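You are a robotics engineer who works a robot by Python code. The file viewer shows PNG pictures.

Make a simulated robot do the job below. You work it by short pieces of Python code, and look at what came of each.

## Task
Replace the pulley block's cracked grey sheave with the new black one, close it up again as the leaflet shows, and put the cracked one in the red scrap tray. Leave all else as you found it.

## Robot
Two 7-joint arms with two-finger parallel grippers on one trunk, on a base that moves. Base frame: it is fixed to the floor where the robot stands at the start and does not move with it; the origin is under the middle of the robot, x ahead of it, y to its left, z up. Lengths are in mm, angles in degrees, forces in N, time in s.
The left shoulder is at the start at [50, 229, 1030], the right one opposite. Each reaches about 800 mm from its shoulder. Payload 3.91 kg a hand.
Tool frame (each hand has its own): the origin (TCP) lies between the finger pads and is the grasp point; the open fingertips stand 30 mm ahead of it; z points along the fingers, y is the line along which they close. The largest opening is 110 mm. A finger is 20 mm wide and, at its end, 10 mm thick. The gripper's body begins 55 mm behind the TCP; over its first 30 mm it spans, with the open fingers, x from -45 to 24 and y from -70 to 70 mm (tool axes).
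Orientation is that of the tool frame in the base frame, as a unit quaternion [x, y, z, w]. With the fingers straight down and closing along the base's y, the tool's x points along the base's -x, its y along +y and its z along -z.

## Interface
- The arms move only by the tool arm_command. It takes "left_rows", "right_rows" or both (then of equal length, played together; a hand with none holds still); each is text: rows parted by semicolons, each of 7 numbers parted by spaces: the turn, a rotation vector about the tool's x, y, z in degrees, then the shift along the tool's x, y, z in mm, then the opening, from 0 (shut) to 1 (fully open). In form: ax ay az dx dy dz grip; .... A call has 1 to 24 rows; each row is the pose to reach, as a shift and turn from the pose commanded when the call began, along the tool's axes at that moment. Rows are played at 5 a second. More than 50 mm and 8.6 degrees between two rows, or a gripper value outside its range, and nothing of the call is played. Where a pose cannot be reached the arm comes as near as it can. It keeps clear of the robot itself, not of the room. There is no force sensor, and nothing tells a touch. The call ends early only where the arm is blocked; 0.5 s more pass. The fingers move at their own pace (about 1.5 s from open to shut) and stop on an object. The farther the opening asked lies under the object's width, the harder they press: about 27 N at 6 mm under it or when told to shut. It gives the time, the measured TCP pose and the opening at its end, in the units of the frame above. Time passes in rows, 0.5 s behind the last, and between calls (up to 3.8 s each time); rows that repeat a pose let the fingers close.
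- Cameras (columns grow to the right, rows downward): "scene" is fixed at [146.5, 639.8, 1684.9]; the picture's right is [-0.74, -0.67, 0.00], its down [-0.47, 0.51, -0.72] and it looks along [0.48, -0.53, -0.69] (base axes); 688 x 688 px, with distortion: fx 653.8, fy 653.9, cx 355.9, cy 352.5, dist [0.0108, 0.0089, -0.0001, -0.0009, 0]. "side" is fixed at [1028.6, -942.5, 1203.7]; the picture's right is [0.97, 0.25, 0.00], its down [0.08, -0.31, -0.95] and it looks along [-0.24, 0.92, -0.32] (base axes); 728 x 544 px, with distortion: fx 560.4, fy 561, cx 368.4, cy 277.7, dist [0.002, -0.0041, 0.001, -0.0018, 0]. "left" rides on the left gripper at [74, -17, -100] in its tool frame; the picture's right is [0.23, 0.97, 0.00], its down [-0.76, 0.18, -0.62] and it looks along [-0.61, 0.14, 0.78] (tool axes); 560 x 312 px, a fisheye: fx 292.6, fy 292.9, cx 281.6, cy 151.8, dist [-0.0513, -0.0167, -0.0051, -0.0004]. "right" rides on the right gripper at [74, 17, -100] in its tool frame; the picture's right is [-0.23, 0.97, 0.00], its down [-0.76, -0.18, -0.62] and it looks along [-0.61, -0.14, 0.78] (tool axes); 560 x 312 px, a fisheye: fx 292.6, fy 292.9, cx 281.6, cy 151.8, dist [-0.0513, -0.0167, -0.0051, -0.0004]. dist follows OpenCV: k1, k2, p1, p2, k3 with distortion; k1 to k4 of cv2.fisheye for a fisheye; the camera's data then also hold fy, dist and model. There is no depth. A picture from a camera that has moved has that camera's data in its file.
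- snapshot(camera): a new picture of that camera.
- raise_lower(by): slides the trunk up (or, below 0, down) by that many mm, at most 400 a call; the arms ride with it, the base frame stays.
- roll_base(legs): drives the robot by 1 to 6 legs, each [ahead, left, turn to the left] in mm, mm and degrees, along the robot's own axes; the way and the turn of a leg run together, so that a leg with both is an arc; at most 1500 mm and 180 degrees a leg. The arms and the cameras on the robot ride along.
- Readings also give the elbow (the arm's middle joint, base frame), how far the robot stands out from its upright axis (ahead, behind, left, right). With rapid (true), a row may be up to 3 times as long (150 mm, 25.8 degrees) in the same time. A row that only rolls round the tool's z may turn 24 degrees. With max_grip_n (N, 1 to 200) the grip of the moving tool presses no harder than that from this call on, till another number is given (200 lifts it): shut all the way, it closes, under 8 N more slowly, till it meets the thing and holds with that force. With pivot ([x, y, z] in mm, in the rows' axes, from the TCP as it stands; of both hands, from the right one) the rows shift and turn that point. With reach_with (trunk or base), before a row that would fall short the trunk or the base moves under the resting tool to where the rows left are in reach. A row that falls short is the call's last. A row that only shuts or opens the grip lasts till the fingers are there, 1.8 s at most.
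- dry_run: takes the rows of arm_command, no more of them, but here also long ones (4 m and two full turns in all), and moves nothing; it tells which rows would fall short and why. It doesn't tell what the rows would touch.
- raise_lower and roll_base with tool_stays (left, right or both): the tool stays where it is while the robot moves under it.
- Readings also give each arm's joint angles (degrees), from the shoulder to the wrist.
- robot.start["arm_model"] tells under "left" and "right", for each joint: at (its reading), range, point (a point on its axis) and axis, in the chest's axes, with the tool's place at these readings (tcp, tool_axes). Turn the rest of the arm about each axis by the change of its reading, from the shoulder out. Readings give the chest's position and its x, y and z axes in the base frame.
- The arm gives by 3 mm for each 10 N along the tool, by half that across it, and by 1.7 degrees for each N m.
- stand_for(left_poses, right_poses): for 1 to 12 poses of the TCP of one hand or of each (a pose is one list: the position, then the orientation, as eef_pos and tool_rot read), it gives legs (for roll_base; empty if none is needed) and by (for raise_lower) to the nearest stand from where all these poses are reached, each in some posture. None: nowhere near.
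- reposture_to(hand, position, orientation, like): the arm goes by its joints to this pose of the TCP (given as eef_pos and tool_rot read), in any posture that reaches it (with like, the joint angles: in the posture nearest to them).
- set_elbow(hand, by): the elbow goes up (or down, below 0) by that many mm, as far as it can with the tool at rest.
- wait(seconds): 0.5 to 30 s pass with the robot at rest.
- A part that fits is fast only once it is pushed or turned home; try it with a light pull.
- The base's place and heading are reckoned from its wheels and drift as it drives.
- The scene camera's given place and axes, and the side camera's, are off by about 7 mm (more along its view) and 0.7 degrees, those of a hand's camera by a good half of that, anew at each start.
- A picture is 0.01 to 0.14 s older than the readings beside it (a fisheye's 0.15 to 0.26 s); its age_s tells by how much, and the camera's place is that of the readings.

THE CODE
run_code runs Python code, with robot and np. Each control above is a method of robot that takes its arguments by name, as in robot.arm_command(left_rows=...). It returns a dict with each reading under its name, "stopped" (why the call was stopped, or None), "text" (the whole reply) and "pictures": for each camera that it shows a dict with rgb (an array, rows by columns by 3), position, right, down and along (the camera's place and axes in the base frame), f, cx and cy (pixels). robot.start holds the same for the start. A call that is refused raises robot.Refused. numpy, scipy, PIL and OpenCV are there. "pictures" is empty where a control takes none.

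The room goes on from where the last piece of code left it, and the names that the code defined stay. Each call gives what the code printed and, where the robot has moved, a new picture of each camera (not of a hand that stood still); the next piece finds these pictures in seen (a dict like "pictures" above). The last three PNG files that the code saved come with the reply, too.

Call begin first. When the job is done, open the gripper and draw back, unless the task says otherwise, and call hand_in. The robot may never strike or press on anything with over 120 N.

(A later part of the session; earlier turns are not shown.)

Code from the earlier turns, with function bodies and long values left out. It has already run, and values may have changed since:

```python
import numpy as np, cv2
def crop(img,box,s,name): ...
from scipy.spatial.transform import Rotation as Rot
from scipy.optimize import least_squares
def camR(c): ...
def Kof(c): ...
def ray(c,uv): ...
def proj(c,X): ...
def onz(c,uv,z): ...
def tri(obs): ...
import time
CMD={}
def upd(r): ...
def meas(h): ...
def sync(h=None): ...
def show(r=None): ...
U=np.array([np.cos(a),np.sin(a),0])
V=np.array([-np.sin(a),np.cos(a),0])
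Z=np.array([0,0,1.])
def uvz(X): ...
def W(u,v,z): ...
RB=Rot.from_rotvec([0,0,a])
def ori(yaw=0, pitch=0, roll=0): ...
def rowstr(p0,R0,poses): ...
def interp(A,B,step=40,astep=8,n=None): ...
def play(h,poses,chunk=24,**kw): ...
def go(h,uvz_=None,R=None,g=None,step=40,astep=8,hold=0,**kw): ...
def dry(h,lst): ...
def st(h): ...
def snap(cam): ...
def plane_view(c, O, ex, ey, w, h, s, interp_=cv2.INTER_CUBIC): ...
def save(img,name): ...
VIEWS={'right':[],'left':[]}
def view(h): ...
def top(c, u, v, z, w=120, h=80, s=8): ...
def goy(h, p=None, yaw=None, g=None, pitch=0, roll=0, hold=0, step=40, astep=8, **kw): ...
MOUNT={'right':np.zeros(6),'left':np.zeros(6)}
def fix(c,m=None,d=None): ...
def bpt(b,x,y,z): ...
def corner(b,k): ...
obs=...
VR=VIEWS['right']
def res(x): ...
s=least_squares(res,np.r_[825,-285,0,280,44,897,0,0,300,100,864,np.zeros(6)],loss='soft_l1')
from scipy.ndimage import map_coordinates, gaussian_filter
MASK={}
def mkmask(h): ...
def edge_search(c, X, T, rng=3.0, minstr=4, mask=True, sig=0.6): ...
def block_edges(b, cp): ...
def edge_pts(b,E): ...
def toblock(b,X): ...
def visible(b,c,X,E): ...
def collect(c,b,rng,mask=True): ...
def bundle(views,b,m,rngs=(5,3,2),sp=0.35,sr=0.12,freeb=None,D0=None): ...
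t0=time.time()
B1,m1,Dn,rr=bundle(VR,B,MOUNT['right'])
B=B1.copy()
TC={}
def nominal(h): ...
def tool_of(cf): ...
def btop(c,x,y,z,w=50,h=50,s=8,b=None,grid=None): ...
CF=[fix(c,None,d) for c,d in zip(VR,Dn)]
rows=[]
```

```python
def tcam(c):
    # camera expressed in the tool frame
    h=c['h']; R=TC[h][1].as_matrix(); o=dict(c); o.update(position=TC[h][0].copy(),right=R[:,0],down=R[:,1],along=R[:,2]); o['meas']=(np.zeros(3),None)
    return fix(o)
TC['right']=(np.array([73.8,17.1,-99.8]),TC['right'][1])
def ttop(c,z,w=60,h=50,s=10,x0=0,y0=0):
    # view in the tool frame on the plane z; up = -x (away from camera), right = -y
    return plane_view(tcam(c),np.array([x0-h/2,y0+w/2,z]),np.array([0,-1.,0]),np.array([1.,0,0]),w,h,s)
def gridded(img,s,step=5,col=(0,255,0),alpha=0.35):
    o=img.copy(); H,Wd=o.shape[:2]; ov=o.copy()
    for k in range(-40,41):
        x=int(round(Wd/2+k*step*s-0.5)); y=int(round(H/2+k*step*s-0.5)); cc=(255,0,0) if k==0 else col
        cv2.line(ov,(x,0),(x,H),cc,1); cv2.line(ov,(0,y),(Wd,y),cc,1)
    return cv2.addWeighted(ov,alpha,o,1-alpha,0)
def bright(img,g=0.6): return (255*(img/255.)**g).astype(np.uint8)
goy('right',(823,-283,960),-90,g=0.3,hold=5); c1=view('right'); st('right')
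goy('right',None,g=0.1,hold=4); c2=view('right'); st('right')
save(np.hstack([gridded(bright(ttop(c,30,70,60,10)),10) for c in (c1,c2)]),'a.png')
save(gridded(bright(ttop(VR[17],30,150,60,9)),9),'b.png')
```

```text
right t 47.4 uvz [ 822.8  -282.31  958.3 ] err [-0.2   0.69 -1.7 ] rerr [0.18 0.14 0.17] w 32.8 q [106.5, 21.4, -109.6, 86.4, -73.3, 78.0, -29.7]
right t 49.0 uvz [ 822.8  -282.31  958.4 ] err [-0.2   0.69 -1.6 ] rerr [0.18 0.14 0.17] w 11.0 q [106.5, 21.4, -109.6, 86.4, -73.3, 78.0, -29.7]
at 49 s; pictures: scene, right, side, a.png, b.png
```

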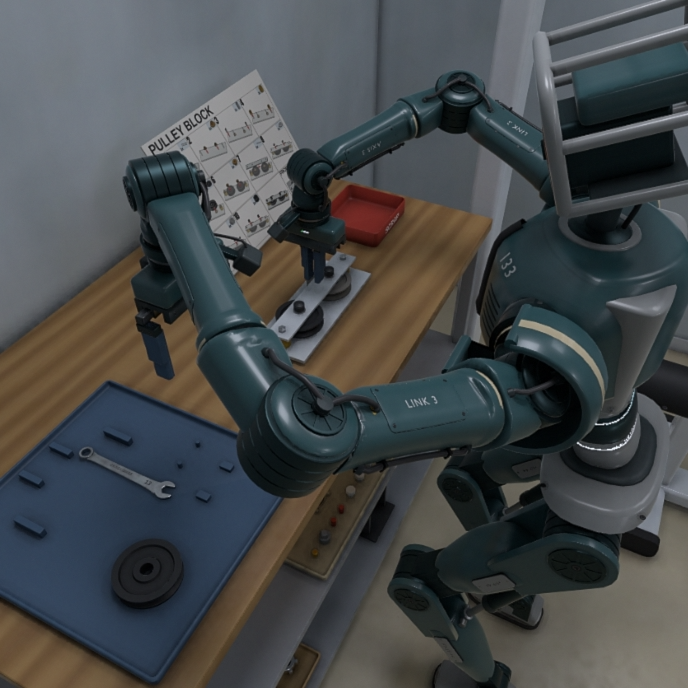

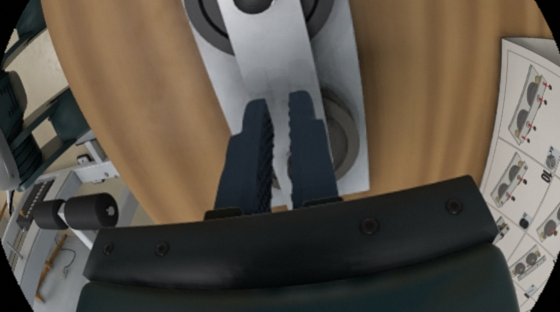

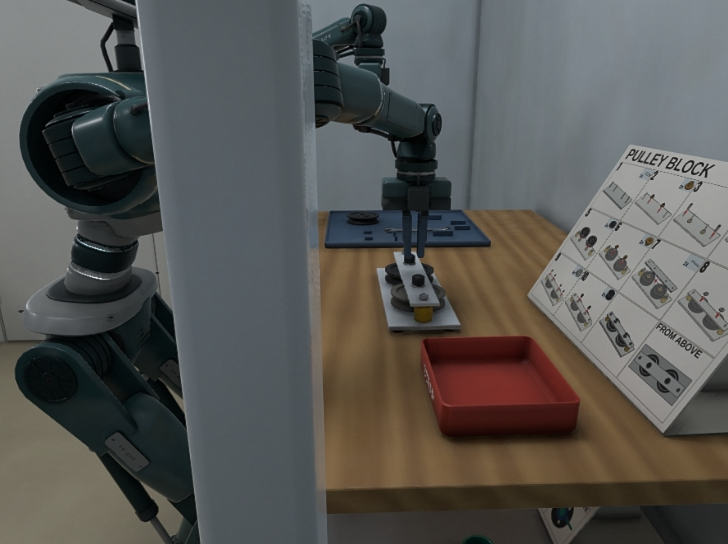

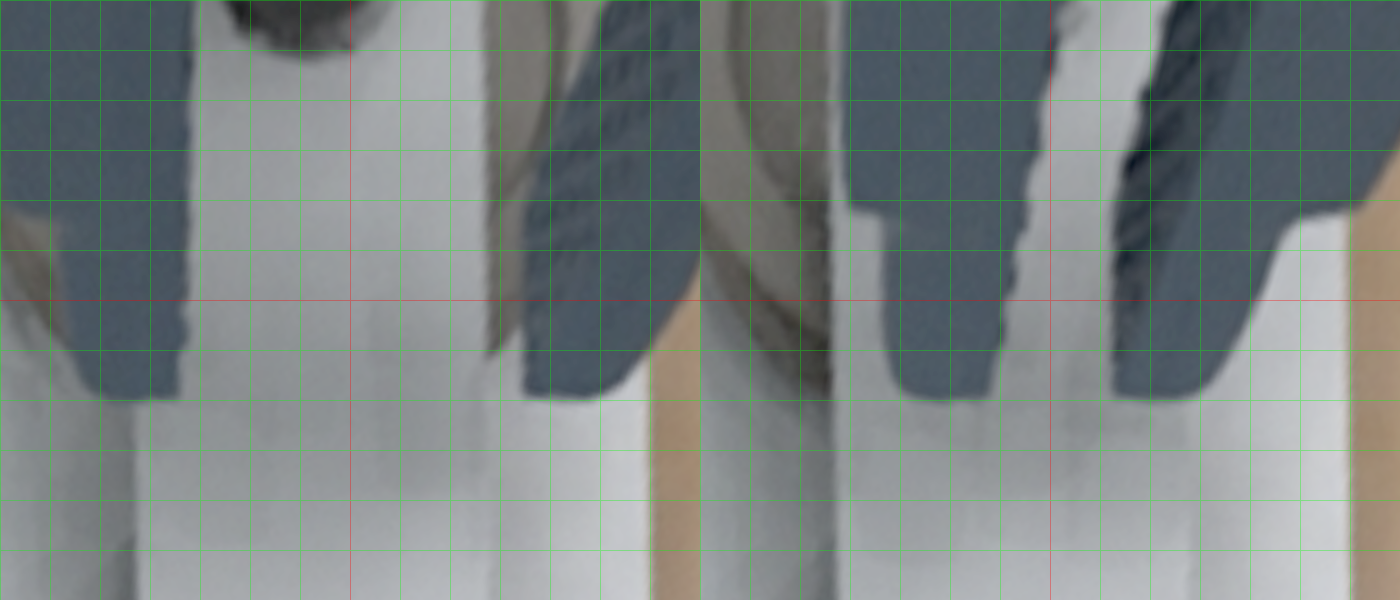

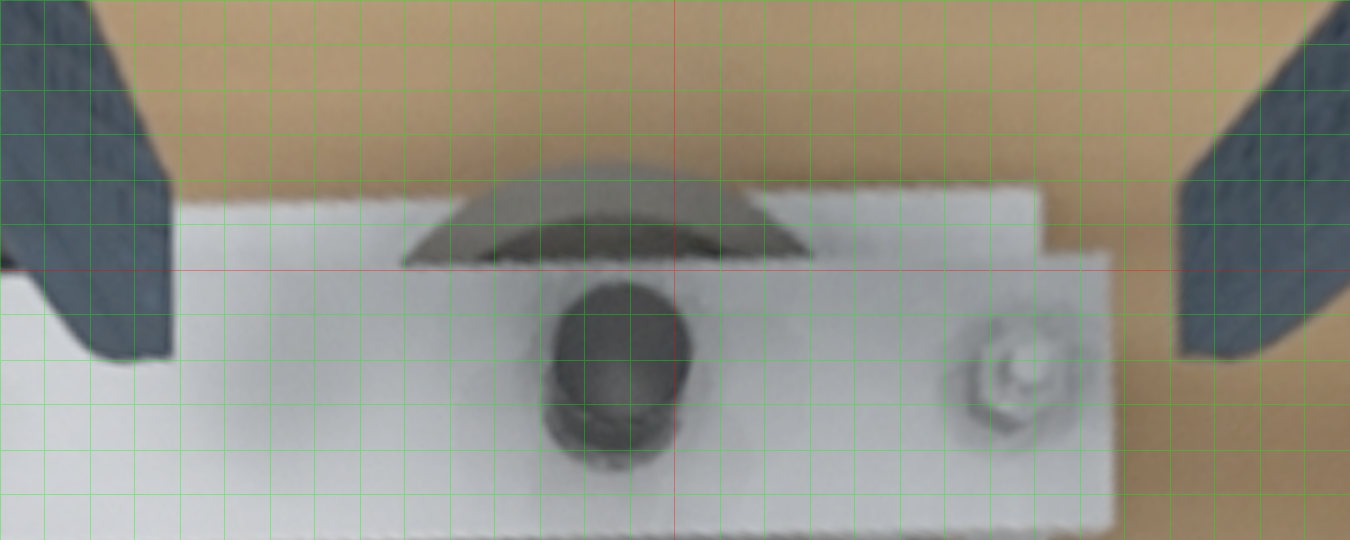

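```python
def cam_from_tool(c,p,R):
    h=c['h']; Rc=(R*TC[h][1]).as_matrix(); o=dict(c); o.update(position=p+R.apply(TC[h][0]),right=Rc[:,0],down=Rc[:,1],along=Rc[:,2]); return fix(o)
def fmask(c,extra=()):
    h=c['h']; m=np.ones((312,560),np.uint8); tc=tcam(c); w=c['w']/2
    def hull(pts): cv2.fillConvexPoly(m,cv2.convexHull(proj(tc,np.array(pts,float)).round().astype(np.int32)),0)
    for s in (1,-1):
        for z0,z1,t in ((5,30.5,11),(-20,8,16),(-40,-20,18),(-60,-40,22)):
            hull([[x,s*y,z] for x in (-11,11) for y in (w-0.5,w+t) for z in (z0,z1)])
    for e in extra: hull(e)
    if h=='right': poly=[(70,312),(82,245),(95,222),(200,216),(330,199),(470,172),(500,215),(525,312)]
    else: poly=[(35,312),(45,225),(72,190),(200,218),(330,236),(470,242),(488,300),(488,312)]
    cv2.fillPoly(m,[np.array(poly,np.int32)],0)
    yy,xx=np.mgrid[:312,:560]; m[np.hypot(xx-281.6,yy-152)>272]=0; m[:3]=0
    return cv2.erode(m,np.ones((5,5),np.uint8))
USE={'top':True,'base':True}
def locate(c,b=None,rngs=(5,2.5,1.5),sxy=2.0,sz=0.7,st_=0.15,syaw=0.6,extra=(),draw=None,quiet=False):
    b=B if b is None else b
    p0=(c['cmd'][0]+c['meas'][0])/2; R0=Rot.concatenate([c['cmd'][1],c['meas'][1]]).mean()
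    if np.linalg.norm(c['cmd'][0]-c['meas'][0])>3: p0,R0=c['meas']
    mk=fmask(c,extra); x=np.zeros(6)
    f=lambda x:(p0+x[:3],Rot.from_rotvec(x[3:],degrees=True)*R0)
    for rng in rngs:
        E,uv,n=collect(cam_from_tool(c,*f(x)),b,rng,mask=mk)
        keep=np.where(E[:,0]==0,USE['top'],USE['base']); E,uv,n=E[keep],uv[keep],n[keep]
        X=edge_pts(b,E)[0]
        def res(x):
            r=((proj(cam_from_tool(c,*f(x)),X)-uv)*n).sum(1)/0.3
            return np.r_[x/np.array([sxy,sxy,sz,st_,st_,syaw]),0.6*np.sign(r)*np.sqrt(np.log1p(r*r))]
        def res0(x):
            r=((proj(cam_from_tool(c,*f(x)),X)-uv)*n).sum(1)/1.5
            return np.r_[x/np.array([sxy,sxy,sz,st_,st_,syaw]),np.sign(r)*np.sqrt(np.log1p(r*r))]
        if rng>3: x=least_squares(res0,x).x
        s=least_squares(res,x); x=s.x
    p,R=f(x); cf=cam_from_tool(c,p,R); r=((proj(cf,X)-uv)*n).sum(1)
    sd=np.sqrt(np.diag(np.linalg.inv(s.jac.T@s.jac)))
    q=toblock(b,p)[0]; cf['tool']=(p,R); cf['q']=q; cf['sd']=sd; cf['nin']=int((abs(r)<0.5).sum())
    tip=toblock(b,p+R.apply([0,0,30]))[0]; cf['tip']=tip
    ya=(RB.inv()*R).apply([0,1,0]); cf['yaw']=np.degrees(np.arctan2(-ya[0],ya[1]))-b[2]
    zt=(RB.inv()*R).apply([0,0,1]); cf['tilt']=np.degrees(zt[:2])
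    if not quiet: print('  loc tip',tip,'yaw %.2f'%cf['yaw'],'tilt',cf['tilt'],'off',uvz(p-c['cmd'][0]),'n',cf['nin'],'/',len(r),'med %.2f'%np.median(abs(r)),'sd',sd[:3])
    if draw:
        im=cv2.resize(np.ascontiguousarray(c['rgb']),None,fx=2,fy=2,interpolation=cv2.INTER_CUBIC)
        for (u_,v_),e in zip(uv,r): cv2.circle(im,(int(u_*2+1),int(v_*2+1)),2,(0,255,0) if abs(e)<0.5 else (255,0,0),-1)
        save(im,draw)
    return cf
def bu(x,y,z): return uvz(bpt(B,x,y,z))
locate(c2)
goy('right',bu(0,-60,B[5]+30+28),B[2],g=0.33,hold=4); c=view('right'); st('right')
cf=locate(c,draw='a.png')
def side_view(cf,x,y,z0,z1,w=40,s=10):
    # vertical plane through block point (x,y), facing the camera
    X=bpt(B,x,y,z1); d=X-cf['position']; d[2]=0; d/=np.linalg.norm(d); ex=np.cross(d,Z)
    return plane_view(cf,X-ex*w/2,ex,-Z,w,z1-z0,s)
save(np.hstack([gridded(bright(btop(CF[i],0,-60,B[5]+18,40,40,8)),8) for i in (3,5,6,13)]),'b.png')
```

```text
loc tip [ -0.24   0.45 928.95] yaw -90.79 tilt [-0.04  0.1 ] off [-0.31  0.34 -1.05] n 56 / 56 med 0.09 sd [0.64 1.91 0.25]
right t 52.3 uvz [ 823.73 -342.56  954.4 ] err [-0.37  0.49 -0.13] rerr [ 0.03  0.23 -0.13] w 37.0 q [103.0, 31.5, -105.4, 90.5, -78.7, 81.7, -124.4]
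  loc tip [ -0.13 -60.4  924.38] yaw -0.02 tilt [-0.1   0.01] off [-0.07 -0.4  -0.15] n 71 / 71 med 0.10 sd [0.34 0.35 0.29]
at 52 s; pictures: scene, right, side, a.png, b.png
```

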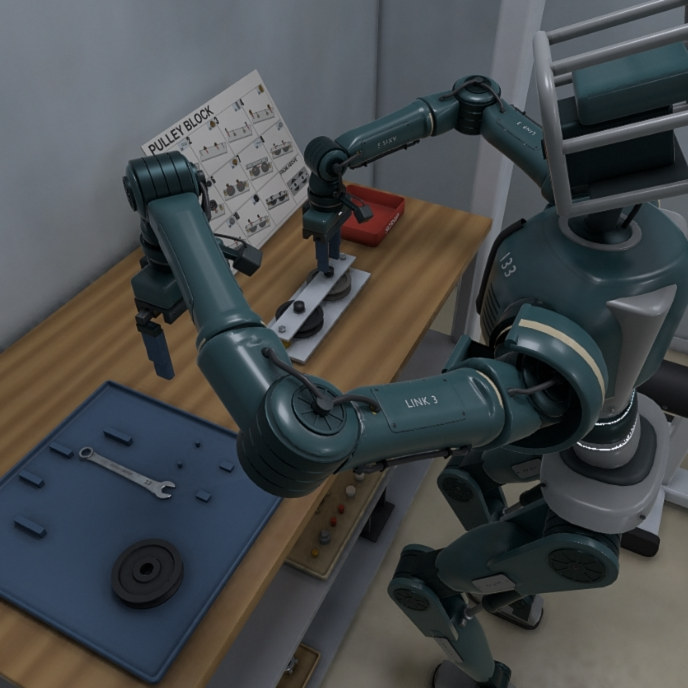

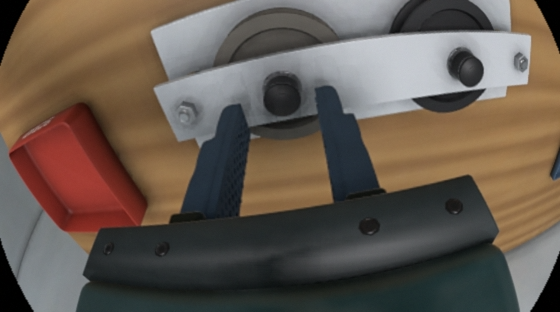

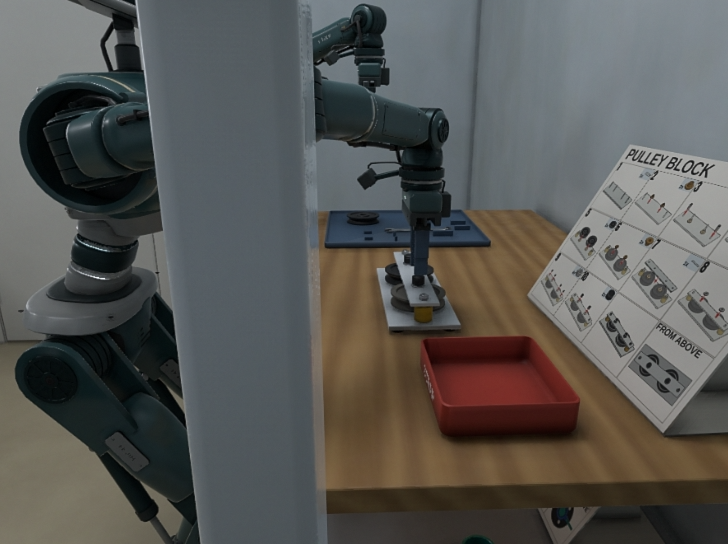

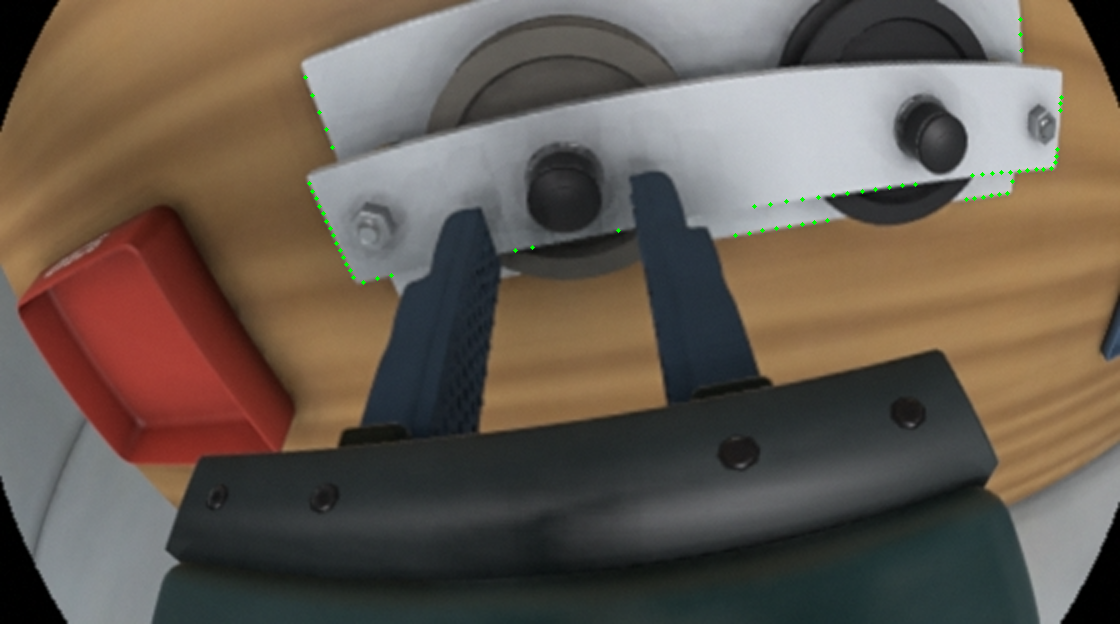

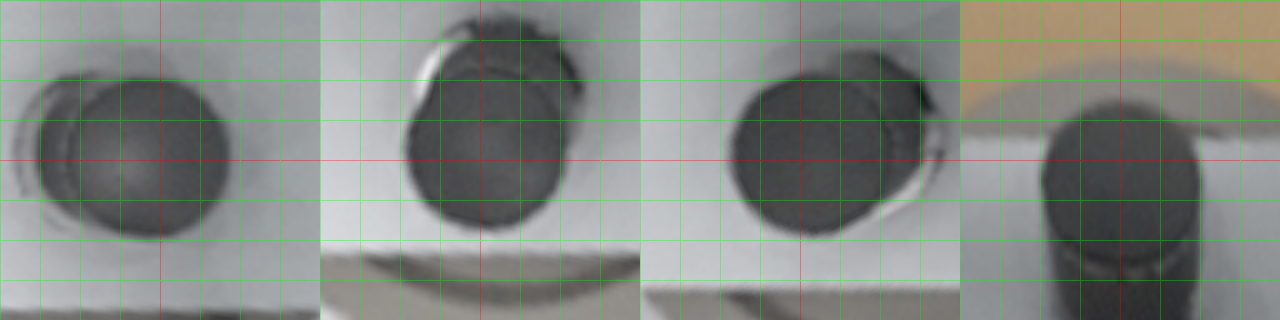

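```python
OFF={'right':np.zeros(3),'left':np.zeros(3)}   # actual minus commanded (uvz)
def tipgo(h,x,y,z,yaw=None,w=None,**kw):
    return goy(h,bu(x,y,z+30)-OFF[h],None if yaw is None else yaw+B[2],None if w is None else w/110,**kw)
def grip(h,w,hold=1,**kw):
    c=CMD[h]; return play(h,[[c[0],c[1],w/110]]*(1+hold),**kw)
def look(h,name=None,**kw):
    c=view(h); cf=locate(c,**kw)
    if name: save(zoom(c),name)
    return cf
def zoom(c,box=(190,30,370,170),s=5):
    im=np.ascontiguousarray(c['rgb'][box[1]:box[3],box[0]:box[2]])[::-1,::-1]
    return cv2.resize(bright(im,0.75),None,fx=s,fy=s,interpolation=cv2.INTER_CUBIC)
ZT=B[5]
tipgo('right',0,-60,ZT+4.5,step=10,hold=2); cf=look('right'); 
grip('right',0); st('right'); c0=look('right')
tipgo('right',0,-60,ZT+9.5,step=1,hold=2); st('right'); c1=look('right')
save(np.hstack([zoom(c0,s=4),zoom(c1,s=4)]),'a.png')
```

```text
loc tip [  0.02 -60.67 900.4 ] yaw -0.07 tilt [-0.11  0.03] off [ 0.09 -0.69 -0.62] n 59 / 59 med 0.10 sd [0.38 0.34 0.35]
right t 54.4 uvz [ 822.9  -342.21  931.3 ] err [-1.2   0.84  0.27] rerr [ 0.03  0.23 -0.13] w 20.0 q [100.7, 31.3, -106.3, 90.6, -80.6, 79.4, -124.0]
  loc tip [ -0.1  -59.97 901.  ] yaw -0.08 tilt [-0.13  0.02] off [-0.03  0.01 -0.02] n 68 / 68 med 0.11 sd [0.36 0.34 0.33]
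right t 55.9 uvz [ 824.05 -342.55  935.2 ] err [-0.05  0.5  -0.83] rerr [ 0.02  0.11 -0.13] w 20.0 q [101.0, 31.3, -106.0, 90.4, -80.3, 79.9, -124.1]
  loc tip [  0.43 -60.17 905.28] yaw -0.11 tilt [-0.09 -0.  ] off [ 0.48 -0.16 -0.74] n 66 / 67 med 0.12 sd [0.36 0.34 0.32]
at 56 s; pictures: scene, right, side, a.png
```

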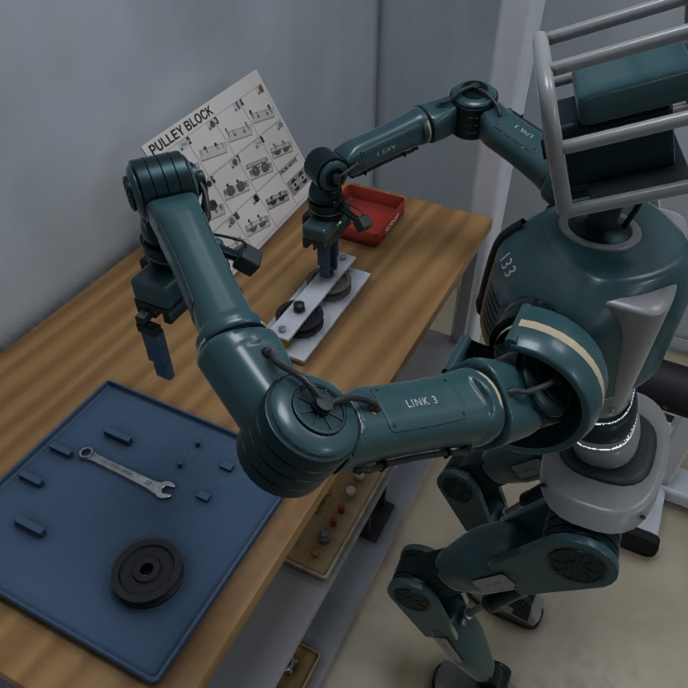

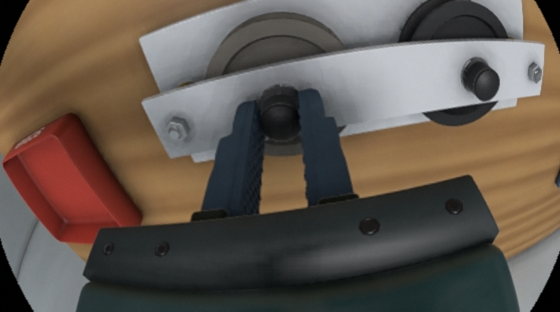

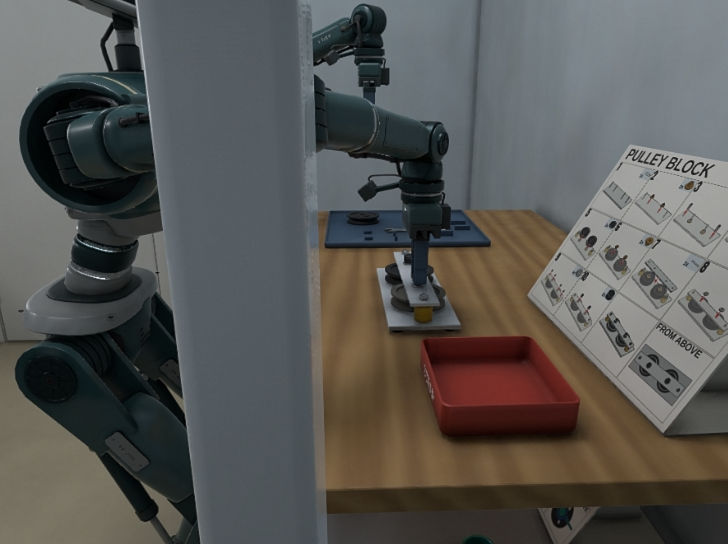

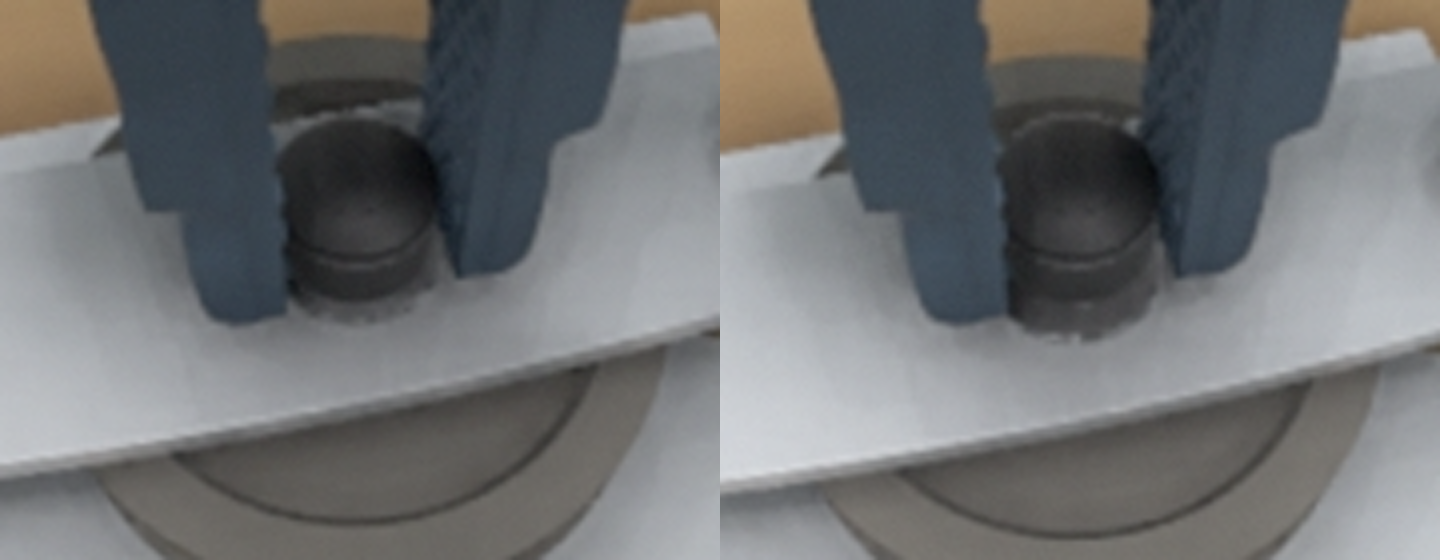

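```python
tipgo('right',0,-60,ZT+20,step=2); tipgo('right',0,-60,ZT+45,step=10,hold=2)
c=look('right'); st('right'); save(zoom(c),'a.png')
def sweep(ca,cb,x,y,w,h,zs):
    out=[]
    for z in zs:
        A=[btop(c,x,y,z,w,h,1.5).astype(float).sum(2) for c in (ca,cb)]
        A=[gaussian_filter(i,1.5)-gaussian_filter(i,10) for i in A]
        out.append(np.corrcoef(A[0].ravel(),A[1].ravel())[0,1])
    j=int(np.argmax(out)); return zs[j],out[j]
zs=np.arange(842,862,0.25)
print(sweep(CF[0],CF[5],-100,-80,50,30,zs), sweep(CF[5],CF[8],-110,0,50,50,zs), sweep(CF[3],CF[5],-100,-70,50,50,zs),sweep(CF[5],CF[7],-100,-70,50,50,zs),sweep(CF[3],CF[7],100,-70,50,50,zs),sweep(CF[0],CF[7],120,-50,50,50,zs),sweep(CF[0],CF[13],120,-65,50,50,zs),sweep(CF[16],CF[5],-90,-60,50,40,zs))
```

```text
loc tip [ -0.29 -60.14 940.32] yaw -0.14 tilt [-0.11 -0.  ] off [-0.23 -0.15 -1.21] n 84 / 84 med 0.11 sd [0.33 0.37 0.28]
right t 58.5 uvz [ 822.52 -343.14  969.8 ] err [-1.58 -0.09 -1.73] rerr [ 0.02  0.11 -0.13] w 20.0 q [104.0, 31.6, -103.9, 90.3, -77.9, 83.7, -124.5]
numpy/lib/_function_base_impl.py:3065: RuntimeWarning: invalid value encountered in divide
  c /= stddev[:, None]
numpy/lib/_function_base_impl.py:3066: RuntimeWarning: invalid value encountered in divide
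  c /= stddev[None, :]
(np.float64(842.0), np.float64(nan)) (np.float64(855.0), np.float64(0.880187256914196)) (np.float64(847.75), np.float64(0.8993724780518215)) (np.float64(842.0), np.float64(0.041012014105573945)) (np.float64(842.0), np.float64(0.13364279254042402)) (np.float64(847.5), np.float64(0.44398167676715805)) (np.float64(849.5), np.float64(0.9779881497227347)) (np.float64(842.75), np.float64(0.3674903555336924))
at 59 s; pictures: scene, right, side, a.png
```

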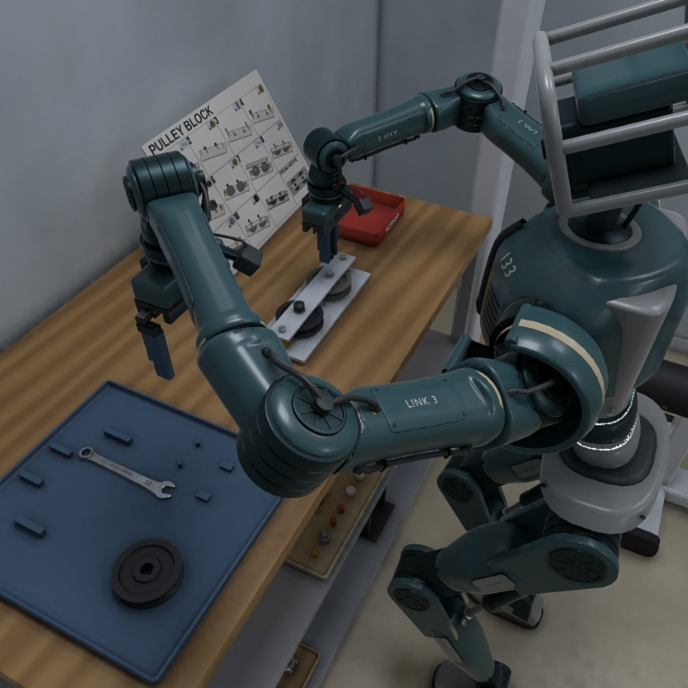

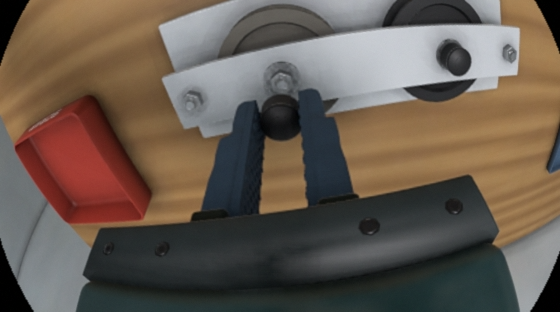

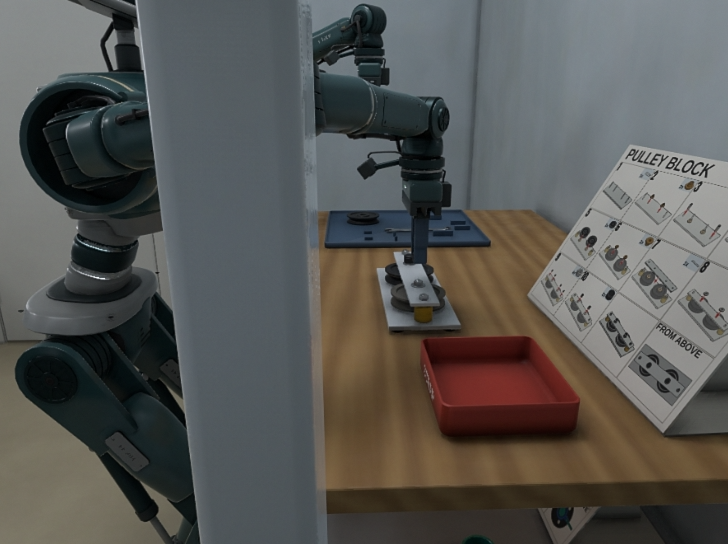

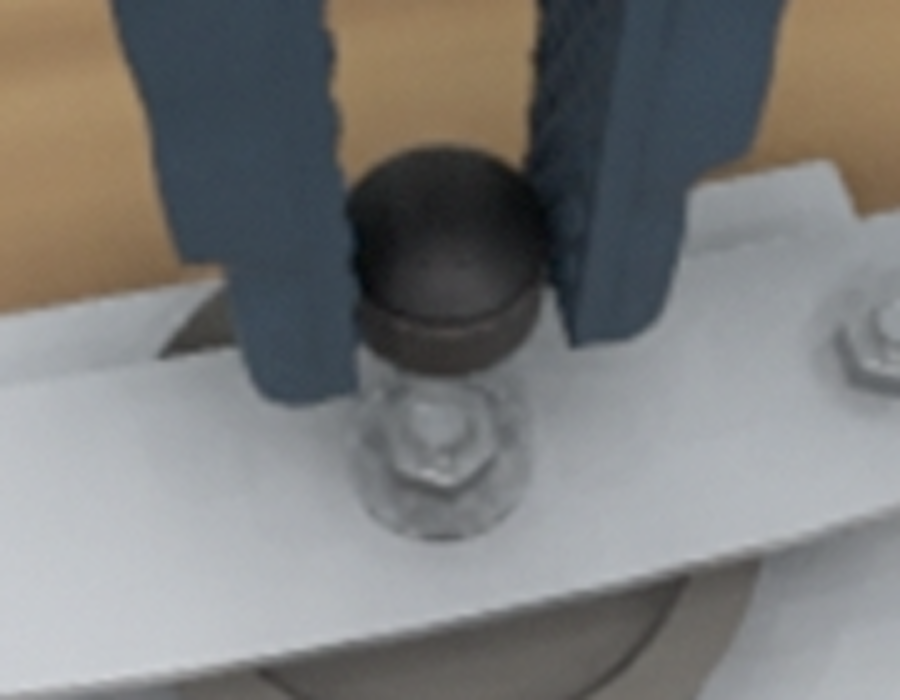

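```python
cc=VIEWS['right'][-1]
save(np.hstack([gridded(bright(ttop(cc,z,40,40,10)),10) for z in (19,30)]),'b.png')
CAPR=(-150,-150)
tipgo('right',*CAPR,ZT+45); tipgo('right',*CAPR,860,step=20,hold=2); st('right')
ims=[]
for z in (855,853,851.5):
    tipgo('right',*CAPR,z,step=2,hold=2); st('right'); c=look('right'); ims.append(zoom(c,(230,60,340,160),4))
save(np.hstack(ims),'a.png')
```

```text
right t 61.4 uvz [ 675.72 -435.55  889.2 ] err [-0.17  0.42 -0.8 ] rerr [ 0.1  -0.13 -0.02] w 20.0 q [102.7, 60.0, -114.5, 128.2, -93.4, 75.5, -113.8]
right t 62.5 uvz [ 675.37 -436.39  883.6 ] err [-0.52 -0.42 -1.4 ] rerr [ 0.    0.   -0.02] w 20.0 q [102.0, 60.1, -114.8, 128.0, -94.2, 75.0, -113.8]
  loc tip [-150.65 -150.21  854.17] yaw 0.11 tilt [-0.02 -0.02] off [-0.63 -0.22 -0.83] n 2 / 2 med 0.05 sd [1.79 1.98 0.62]
right t 63.2 uvz [ 675.4  -435.25  882.5 ] err [-0.5   0.72 -0.5 ] rerr [-0.02 -0.11 -0.02] w 20.0 q [101.9, 60.0, -114.8, 128.0, -94.4, 74.9, -113.7]
  loc tip [-150.15 -149.64  852.77] yaw -0.03 tilt [ 0.06 -0.  ] off [-0.19  0.36 -0.23] n 2 / 2 med 0.01 sd [1.79 1.98 0.62]
right t 63.9 uvz [ 675.68 -436.06  880.4 ] err [-0.21 -0.09 -1.1 ] rerr [-0.02 -0.11 -0.02] w 20.0 q [101.6, 60.0, -115.0, 127.9, -94.7, 74.6, -113.7]
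  loc tip [-150.33 -150.06  850.86] yaw 0.08 tilt [ 0.05 -0.02] off [-0.36 -0.05 -0.64] n 3 / 3 med 0.08 sd [1.79 1.98 0.62]
at 64 s; pictures: scene, right, side, b.png, a.png
```

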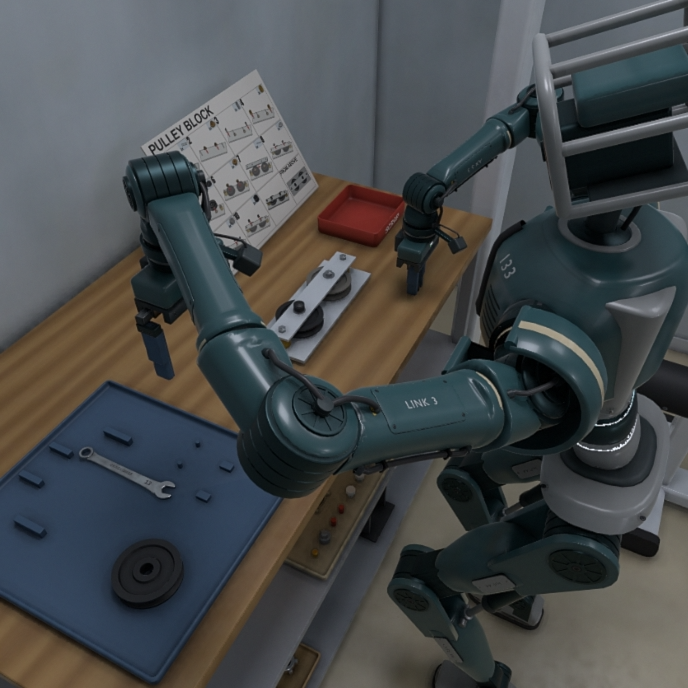

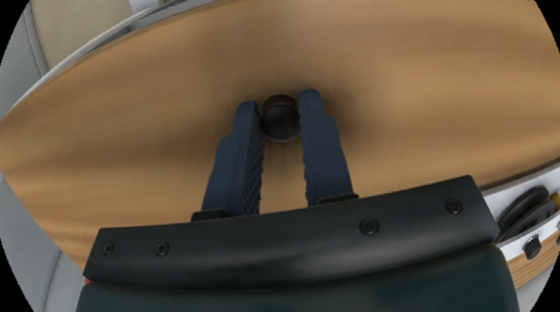

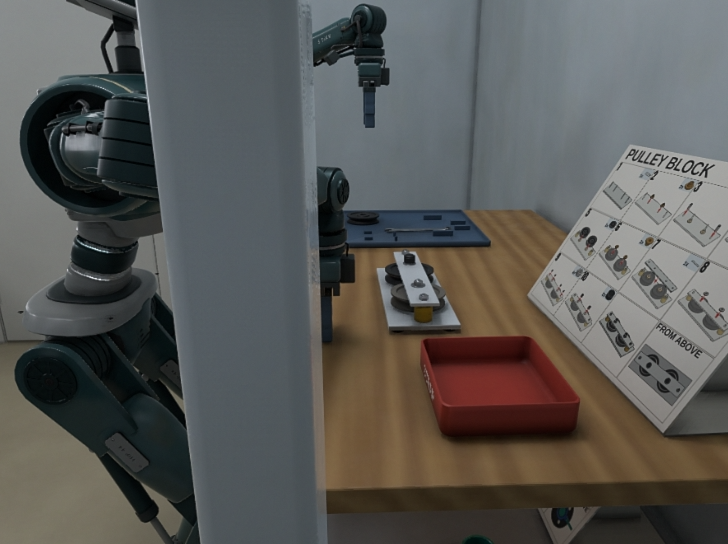

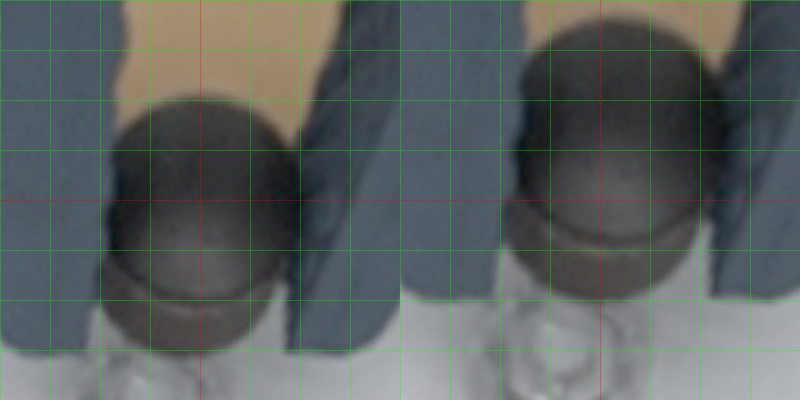

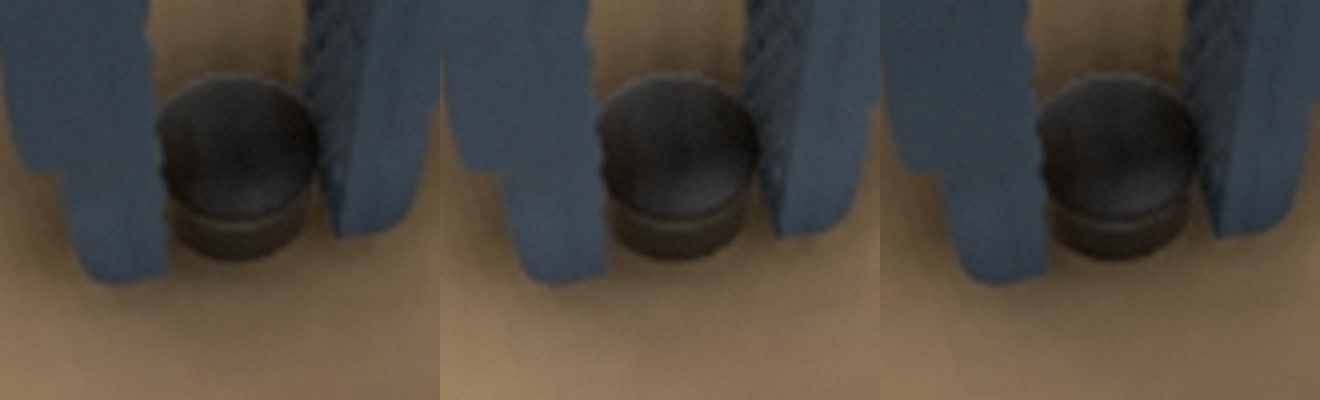

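```python
for z in (850.5,849.5,848.5):
    tipgo('right',*CAPR,z,step=2,hold=2); st('right'); c=view('right'); print('  cam z',c['position'][2]-99.8-30)
```

```text
right t 64.6 uvz [ 675.33 -436.17  880.6 ] err [-0.56 -0.2   0.1 ] rerr [-0.02 -0.11 -0.02] w 20.0 q [101.5, 60.0, -115.0, 127.9, -94.8, 74.6, -113.7]
  cam z 850.3000000000001
right t 65.3 uvz [ 675.33 -436.17  880.6 ] err [-0.56 -0.2   1.1 ] rerr [-0.02 -0.11 -0.02] w 20.0 q [101.4, 59.9, -115.0, 127.9, -94.8, 74.6, -113.7]
  cam z 850.3000000000001
right t 66.0 uvz [ 675.33 -436.17  880.6 ] err [-0.56 -0.2   2.1 ] rerr [-0.02 -0.11 -0.02] w 20.0 q [101.4, 59.9, -115.0, 127.8, -94.8, 74.6, -113.7]
  cam z 850.3000000000001
at 66 s; pictures: scene, side
```

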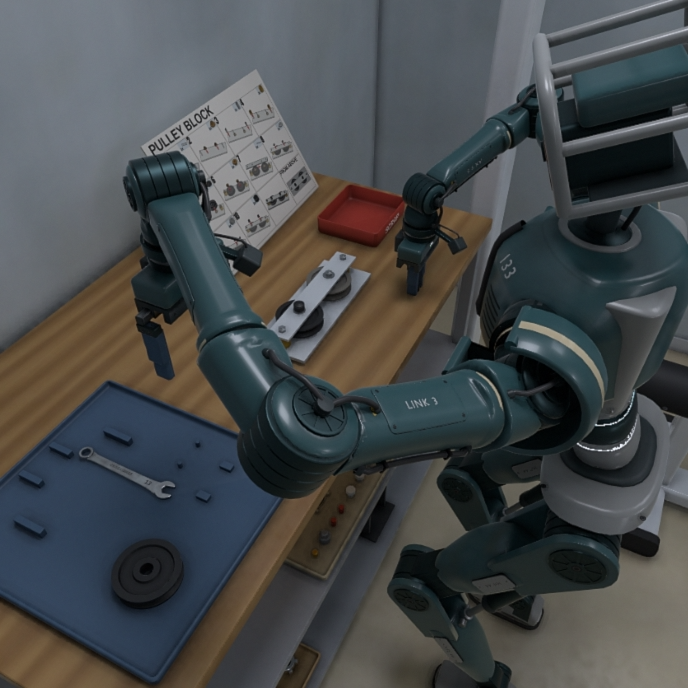

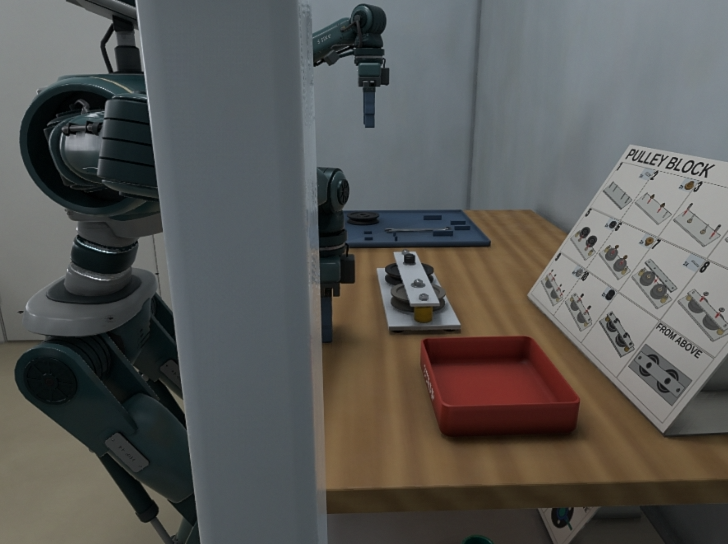

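```python
ZB=850.0
tipgo('right',*CAPR,851.2,hold=1); grip('right',34); tipgo('right',*CAPR,875,step=10,hold=1); c=view('right'); z1=zoom(c,s=4)
tipgo('right',*CAPR,ZT+35); tipgo('right',0,60,ZT+30,hold=3); st('right'); cf=look('right')
OFF['right']=uvz(cf['tool'][0]-CMD['right'][0])
tipgo('right',0,60,ZT+4.0,step=10,hold=2); cf=look('right')
grip('right',0); st('right'); c0=look('right')
tipgo('right',0,60,ZT+9.5,step=1,hold=2); st('right'); c1=look('right')
save(np.hstack([z1,zoom(c1,s=4)]),'a.png')
```

```text
right t 71.3 uvz [ 821.58 -221.67  956.5 ] err [-0.17  1.4  -0.03] rerr [ 0.    0.   -0.02] w 34.0 q [101.4, 12.6, -103.1, 79.8, -77.1, 81.8, -116.0]
  loc tip [ -0.69  59.72 925.99] yaw -0.09 tilt [0.02 0.04] off [-0.69 -0.32 -0.54] n 70 / 70 med 0.08 sd [0.25 0.37 0.32]
  loc tip [  0.24  59.95 901.26] yaw -0.15 tilt [ 0.12 -0.04] off [-0.51 -0.35  0.2 ] n 63 / 63 med 0.12 sd [0.23 0.36 0.32]
right t 73.3 uvz [ 821.4  -222.97  930.7 ] err [-1.04 -0.22 -0.37] rerr [ 0.1  -0.13 -0.02] w 20.0 q [99.0, 12.5, -104.3, 79.9, -79.0, 79.4, -115.7]
  loc tip [ -0.05  60.19 900.23] yaw -0.02 tilt [0.12 0.12] off [-0.81 -0.2  -0.83] n 69 / 69 med 0.08 sd [0.22 0.36 0.32]
right t 75.0 uvz [ 820.67 -221.92  935.9 ] err [-1.77  0.83 -0.67] rerr [-0.02 -0.11 -0.02] w 20.0 q [99.5, 12.5, -104.0, 79.9, -78.7, 80.0, -115.7]
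  loc tip [ -0.06  60.29 905.74] yaw -0.09 tilt [0.1  0.06] off [-0.81 -0.05 -0.82] n 68 / 69 med 0.06 sd [0.24 0.36 0.32]
at 75 s; pictures: scene, right, side, a.png
```

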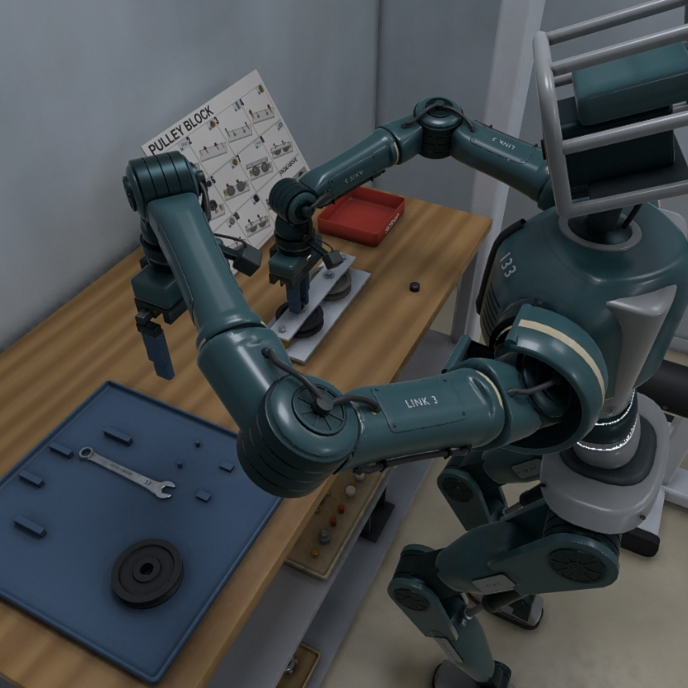

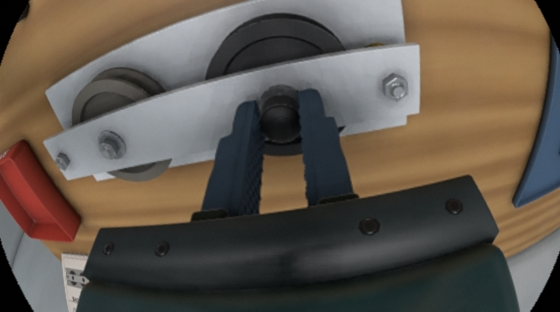

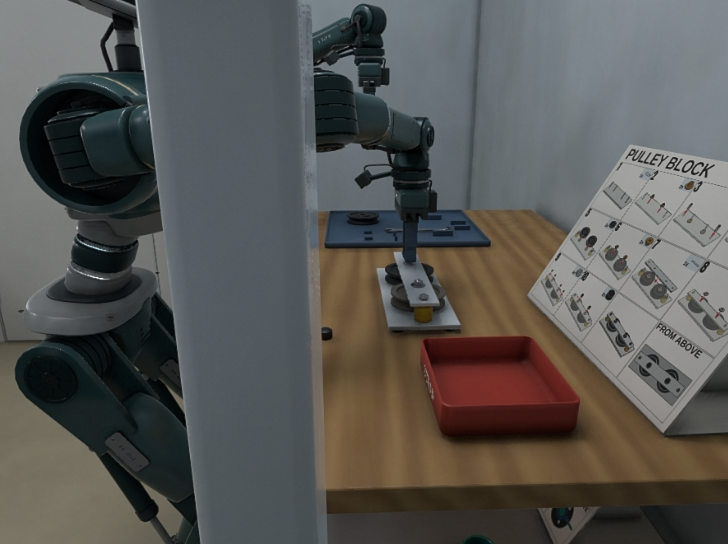

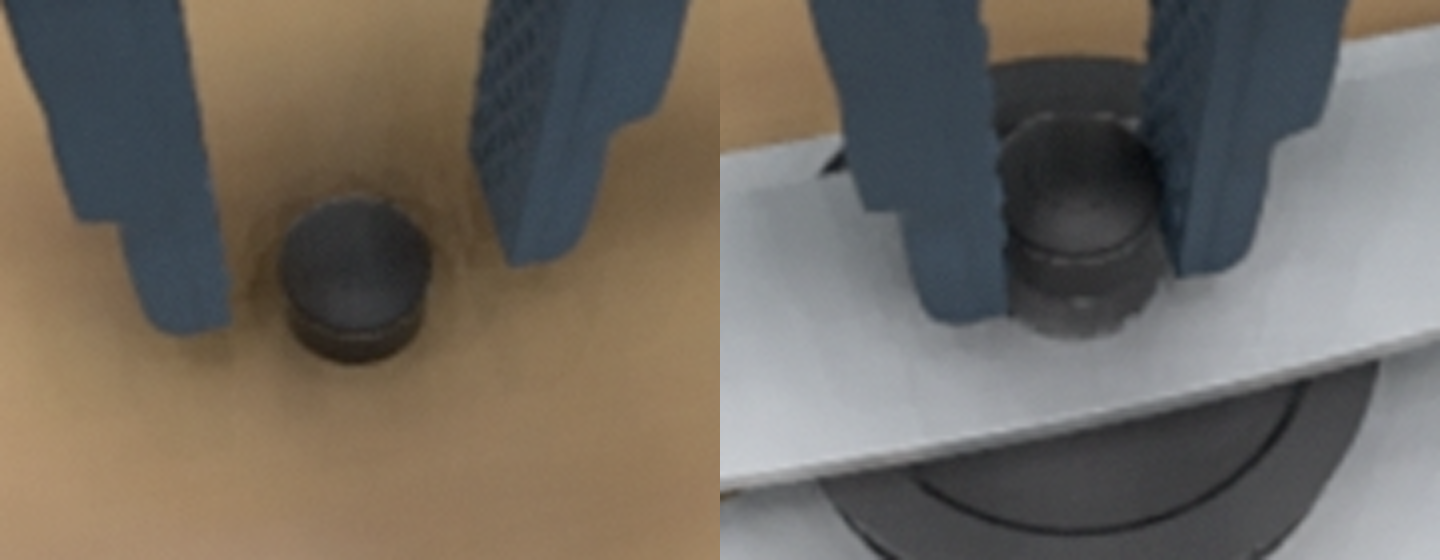

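```python
CAPL=(-150,-100)
tipgo('right',0,60,ZT+20,step=2); tipgo('right',0,60,ZT+40,step=10,hold=2); cL=look('right')
tipgo('right',*CAPL,ZT+40); tipgo('right',*CAPL,858,step=20,hold=1); tipgo('right',*CAPL,850.2,step=2,hold=2); st('right')
grip('right',34); tipgo('right',*CAPL,875,step=10); tipgo('right',*CAPL,ZT+35)
NY=[-125,-60,60,125]
ims=[];REF={}
for y in NY:
    tipgo('right',8,y,ZT+20,w=40,hold=3); cf=look('right'); REF[y]=cf
    zt=ZT+6.5+(2 if abs(y)<100 else 0)
    ims.append(np.vstack([gridded(btop(cf,0,y,zt,35,35,10),10,alpha=0.15),btop(cf,0,y,zt,35,35,10)]))
save(np.hstack(ims),'a.png')
```

```text
loc tip [  0.07  60.59 935.87] yaw -0.06 tilt [0.04 0.12] off [-0.65  0.21 -1.19] n 83 / 83 med 0.11 sd [0.23 0.37 0.32]
right t 81.7 uvz [ 674.54 -385.66  880.2 ] err [-1.06 -0.   -0.54] rerr [ 0.1  -0.13 -0.02] w 20.0 q [99.8, 49.8, -113.4, 126.9, -94.5, 73.5, -104.5]
  loc tip [   9.37 -126.86  917.56] yaw -0.11 tilt [0.01 0.08] off [ 0.71 -2.19  0.5 ] n 70 / 71 med 0.11 sd [0.43 0.15 0.67]
  loc tip [  8.52 -61.73 916.11] yaw -0.16 tilt [0.12 0.  ] off [-0.2  -2.04 -0.96] n 67 / 68 med 0.12 sd [0.34 0.35 0.34]
  loc tip [  8.54  60.46 915.2 ] yaw -0.03 tilt [0.13 0.13] off [-0.22  0.08 -1.86] n 73 / 73 med 0.09 sd [0.2  0.34 0.31]
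  loc tip [  7.72 125.59 915.95] yaw -0.09 tilt [0.09 0.02] off [-1.02  0.26 -1.11] n 65 / 65 med 0.07 sd [0.65 1.21 0.59]
at 90 s; pictures: scene, right, side, a.png
```

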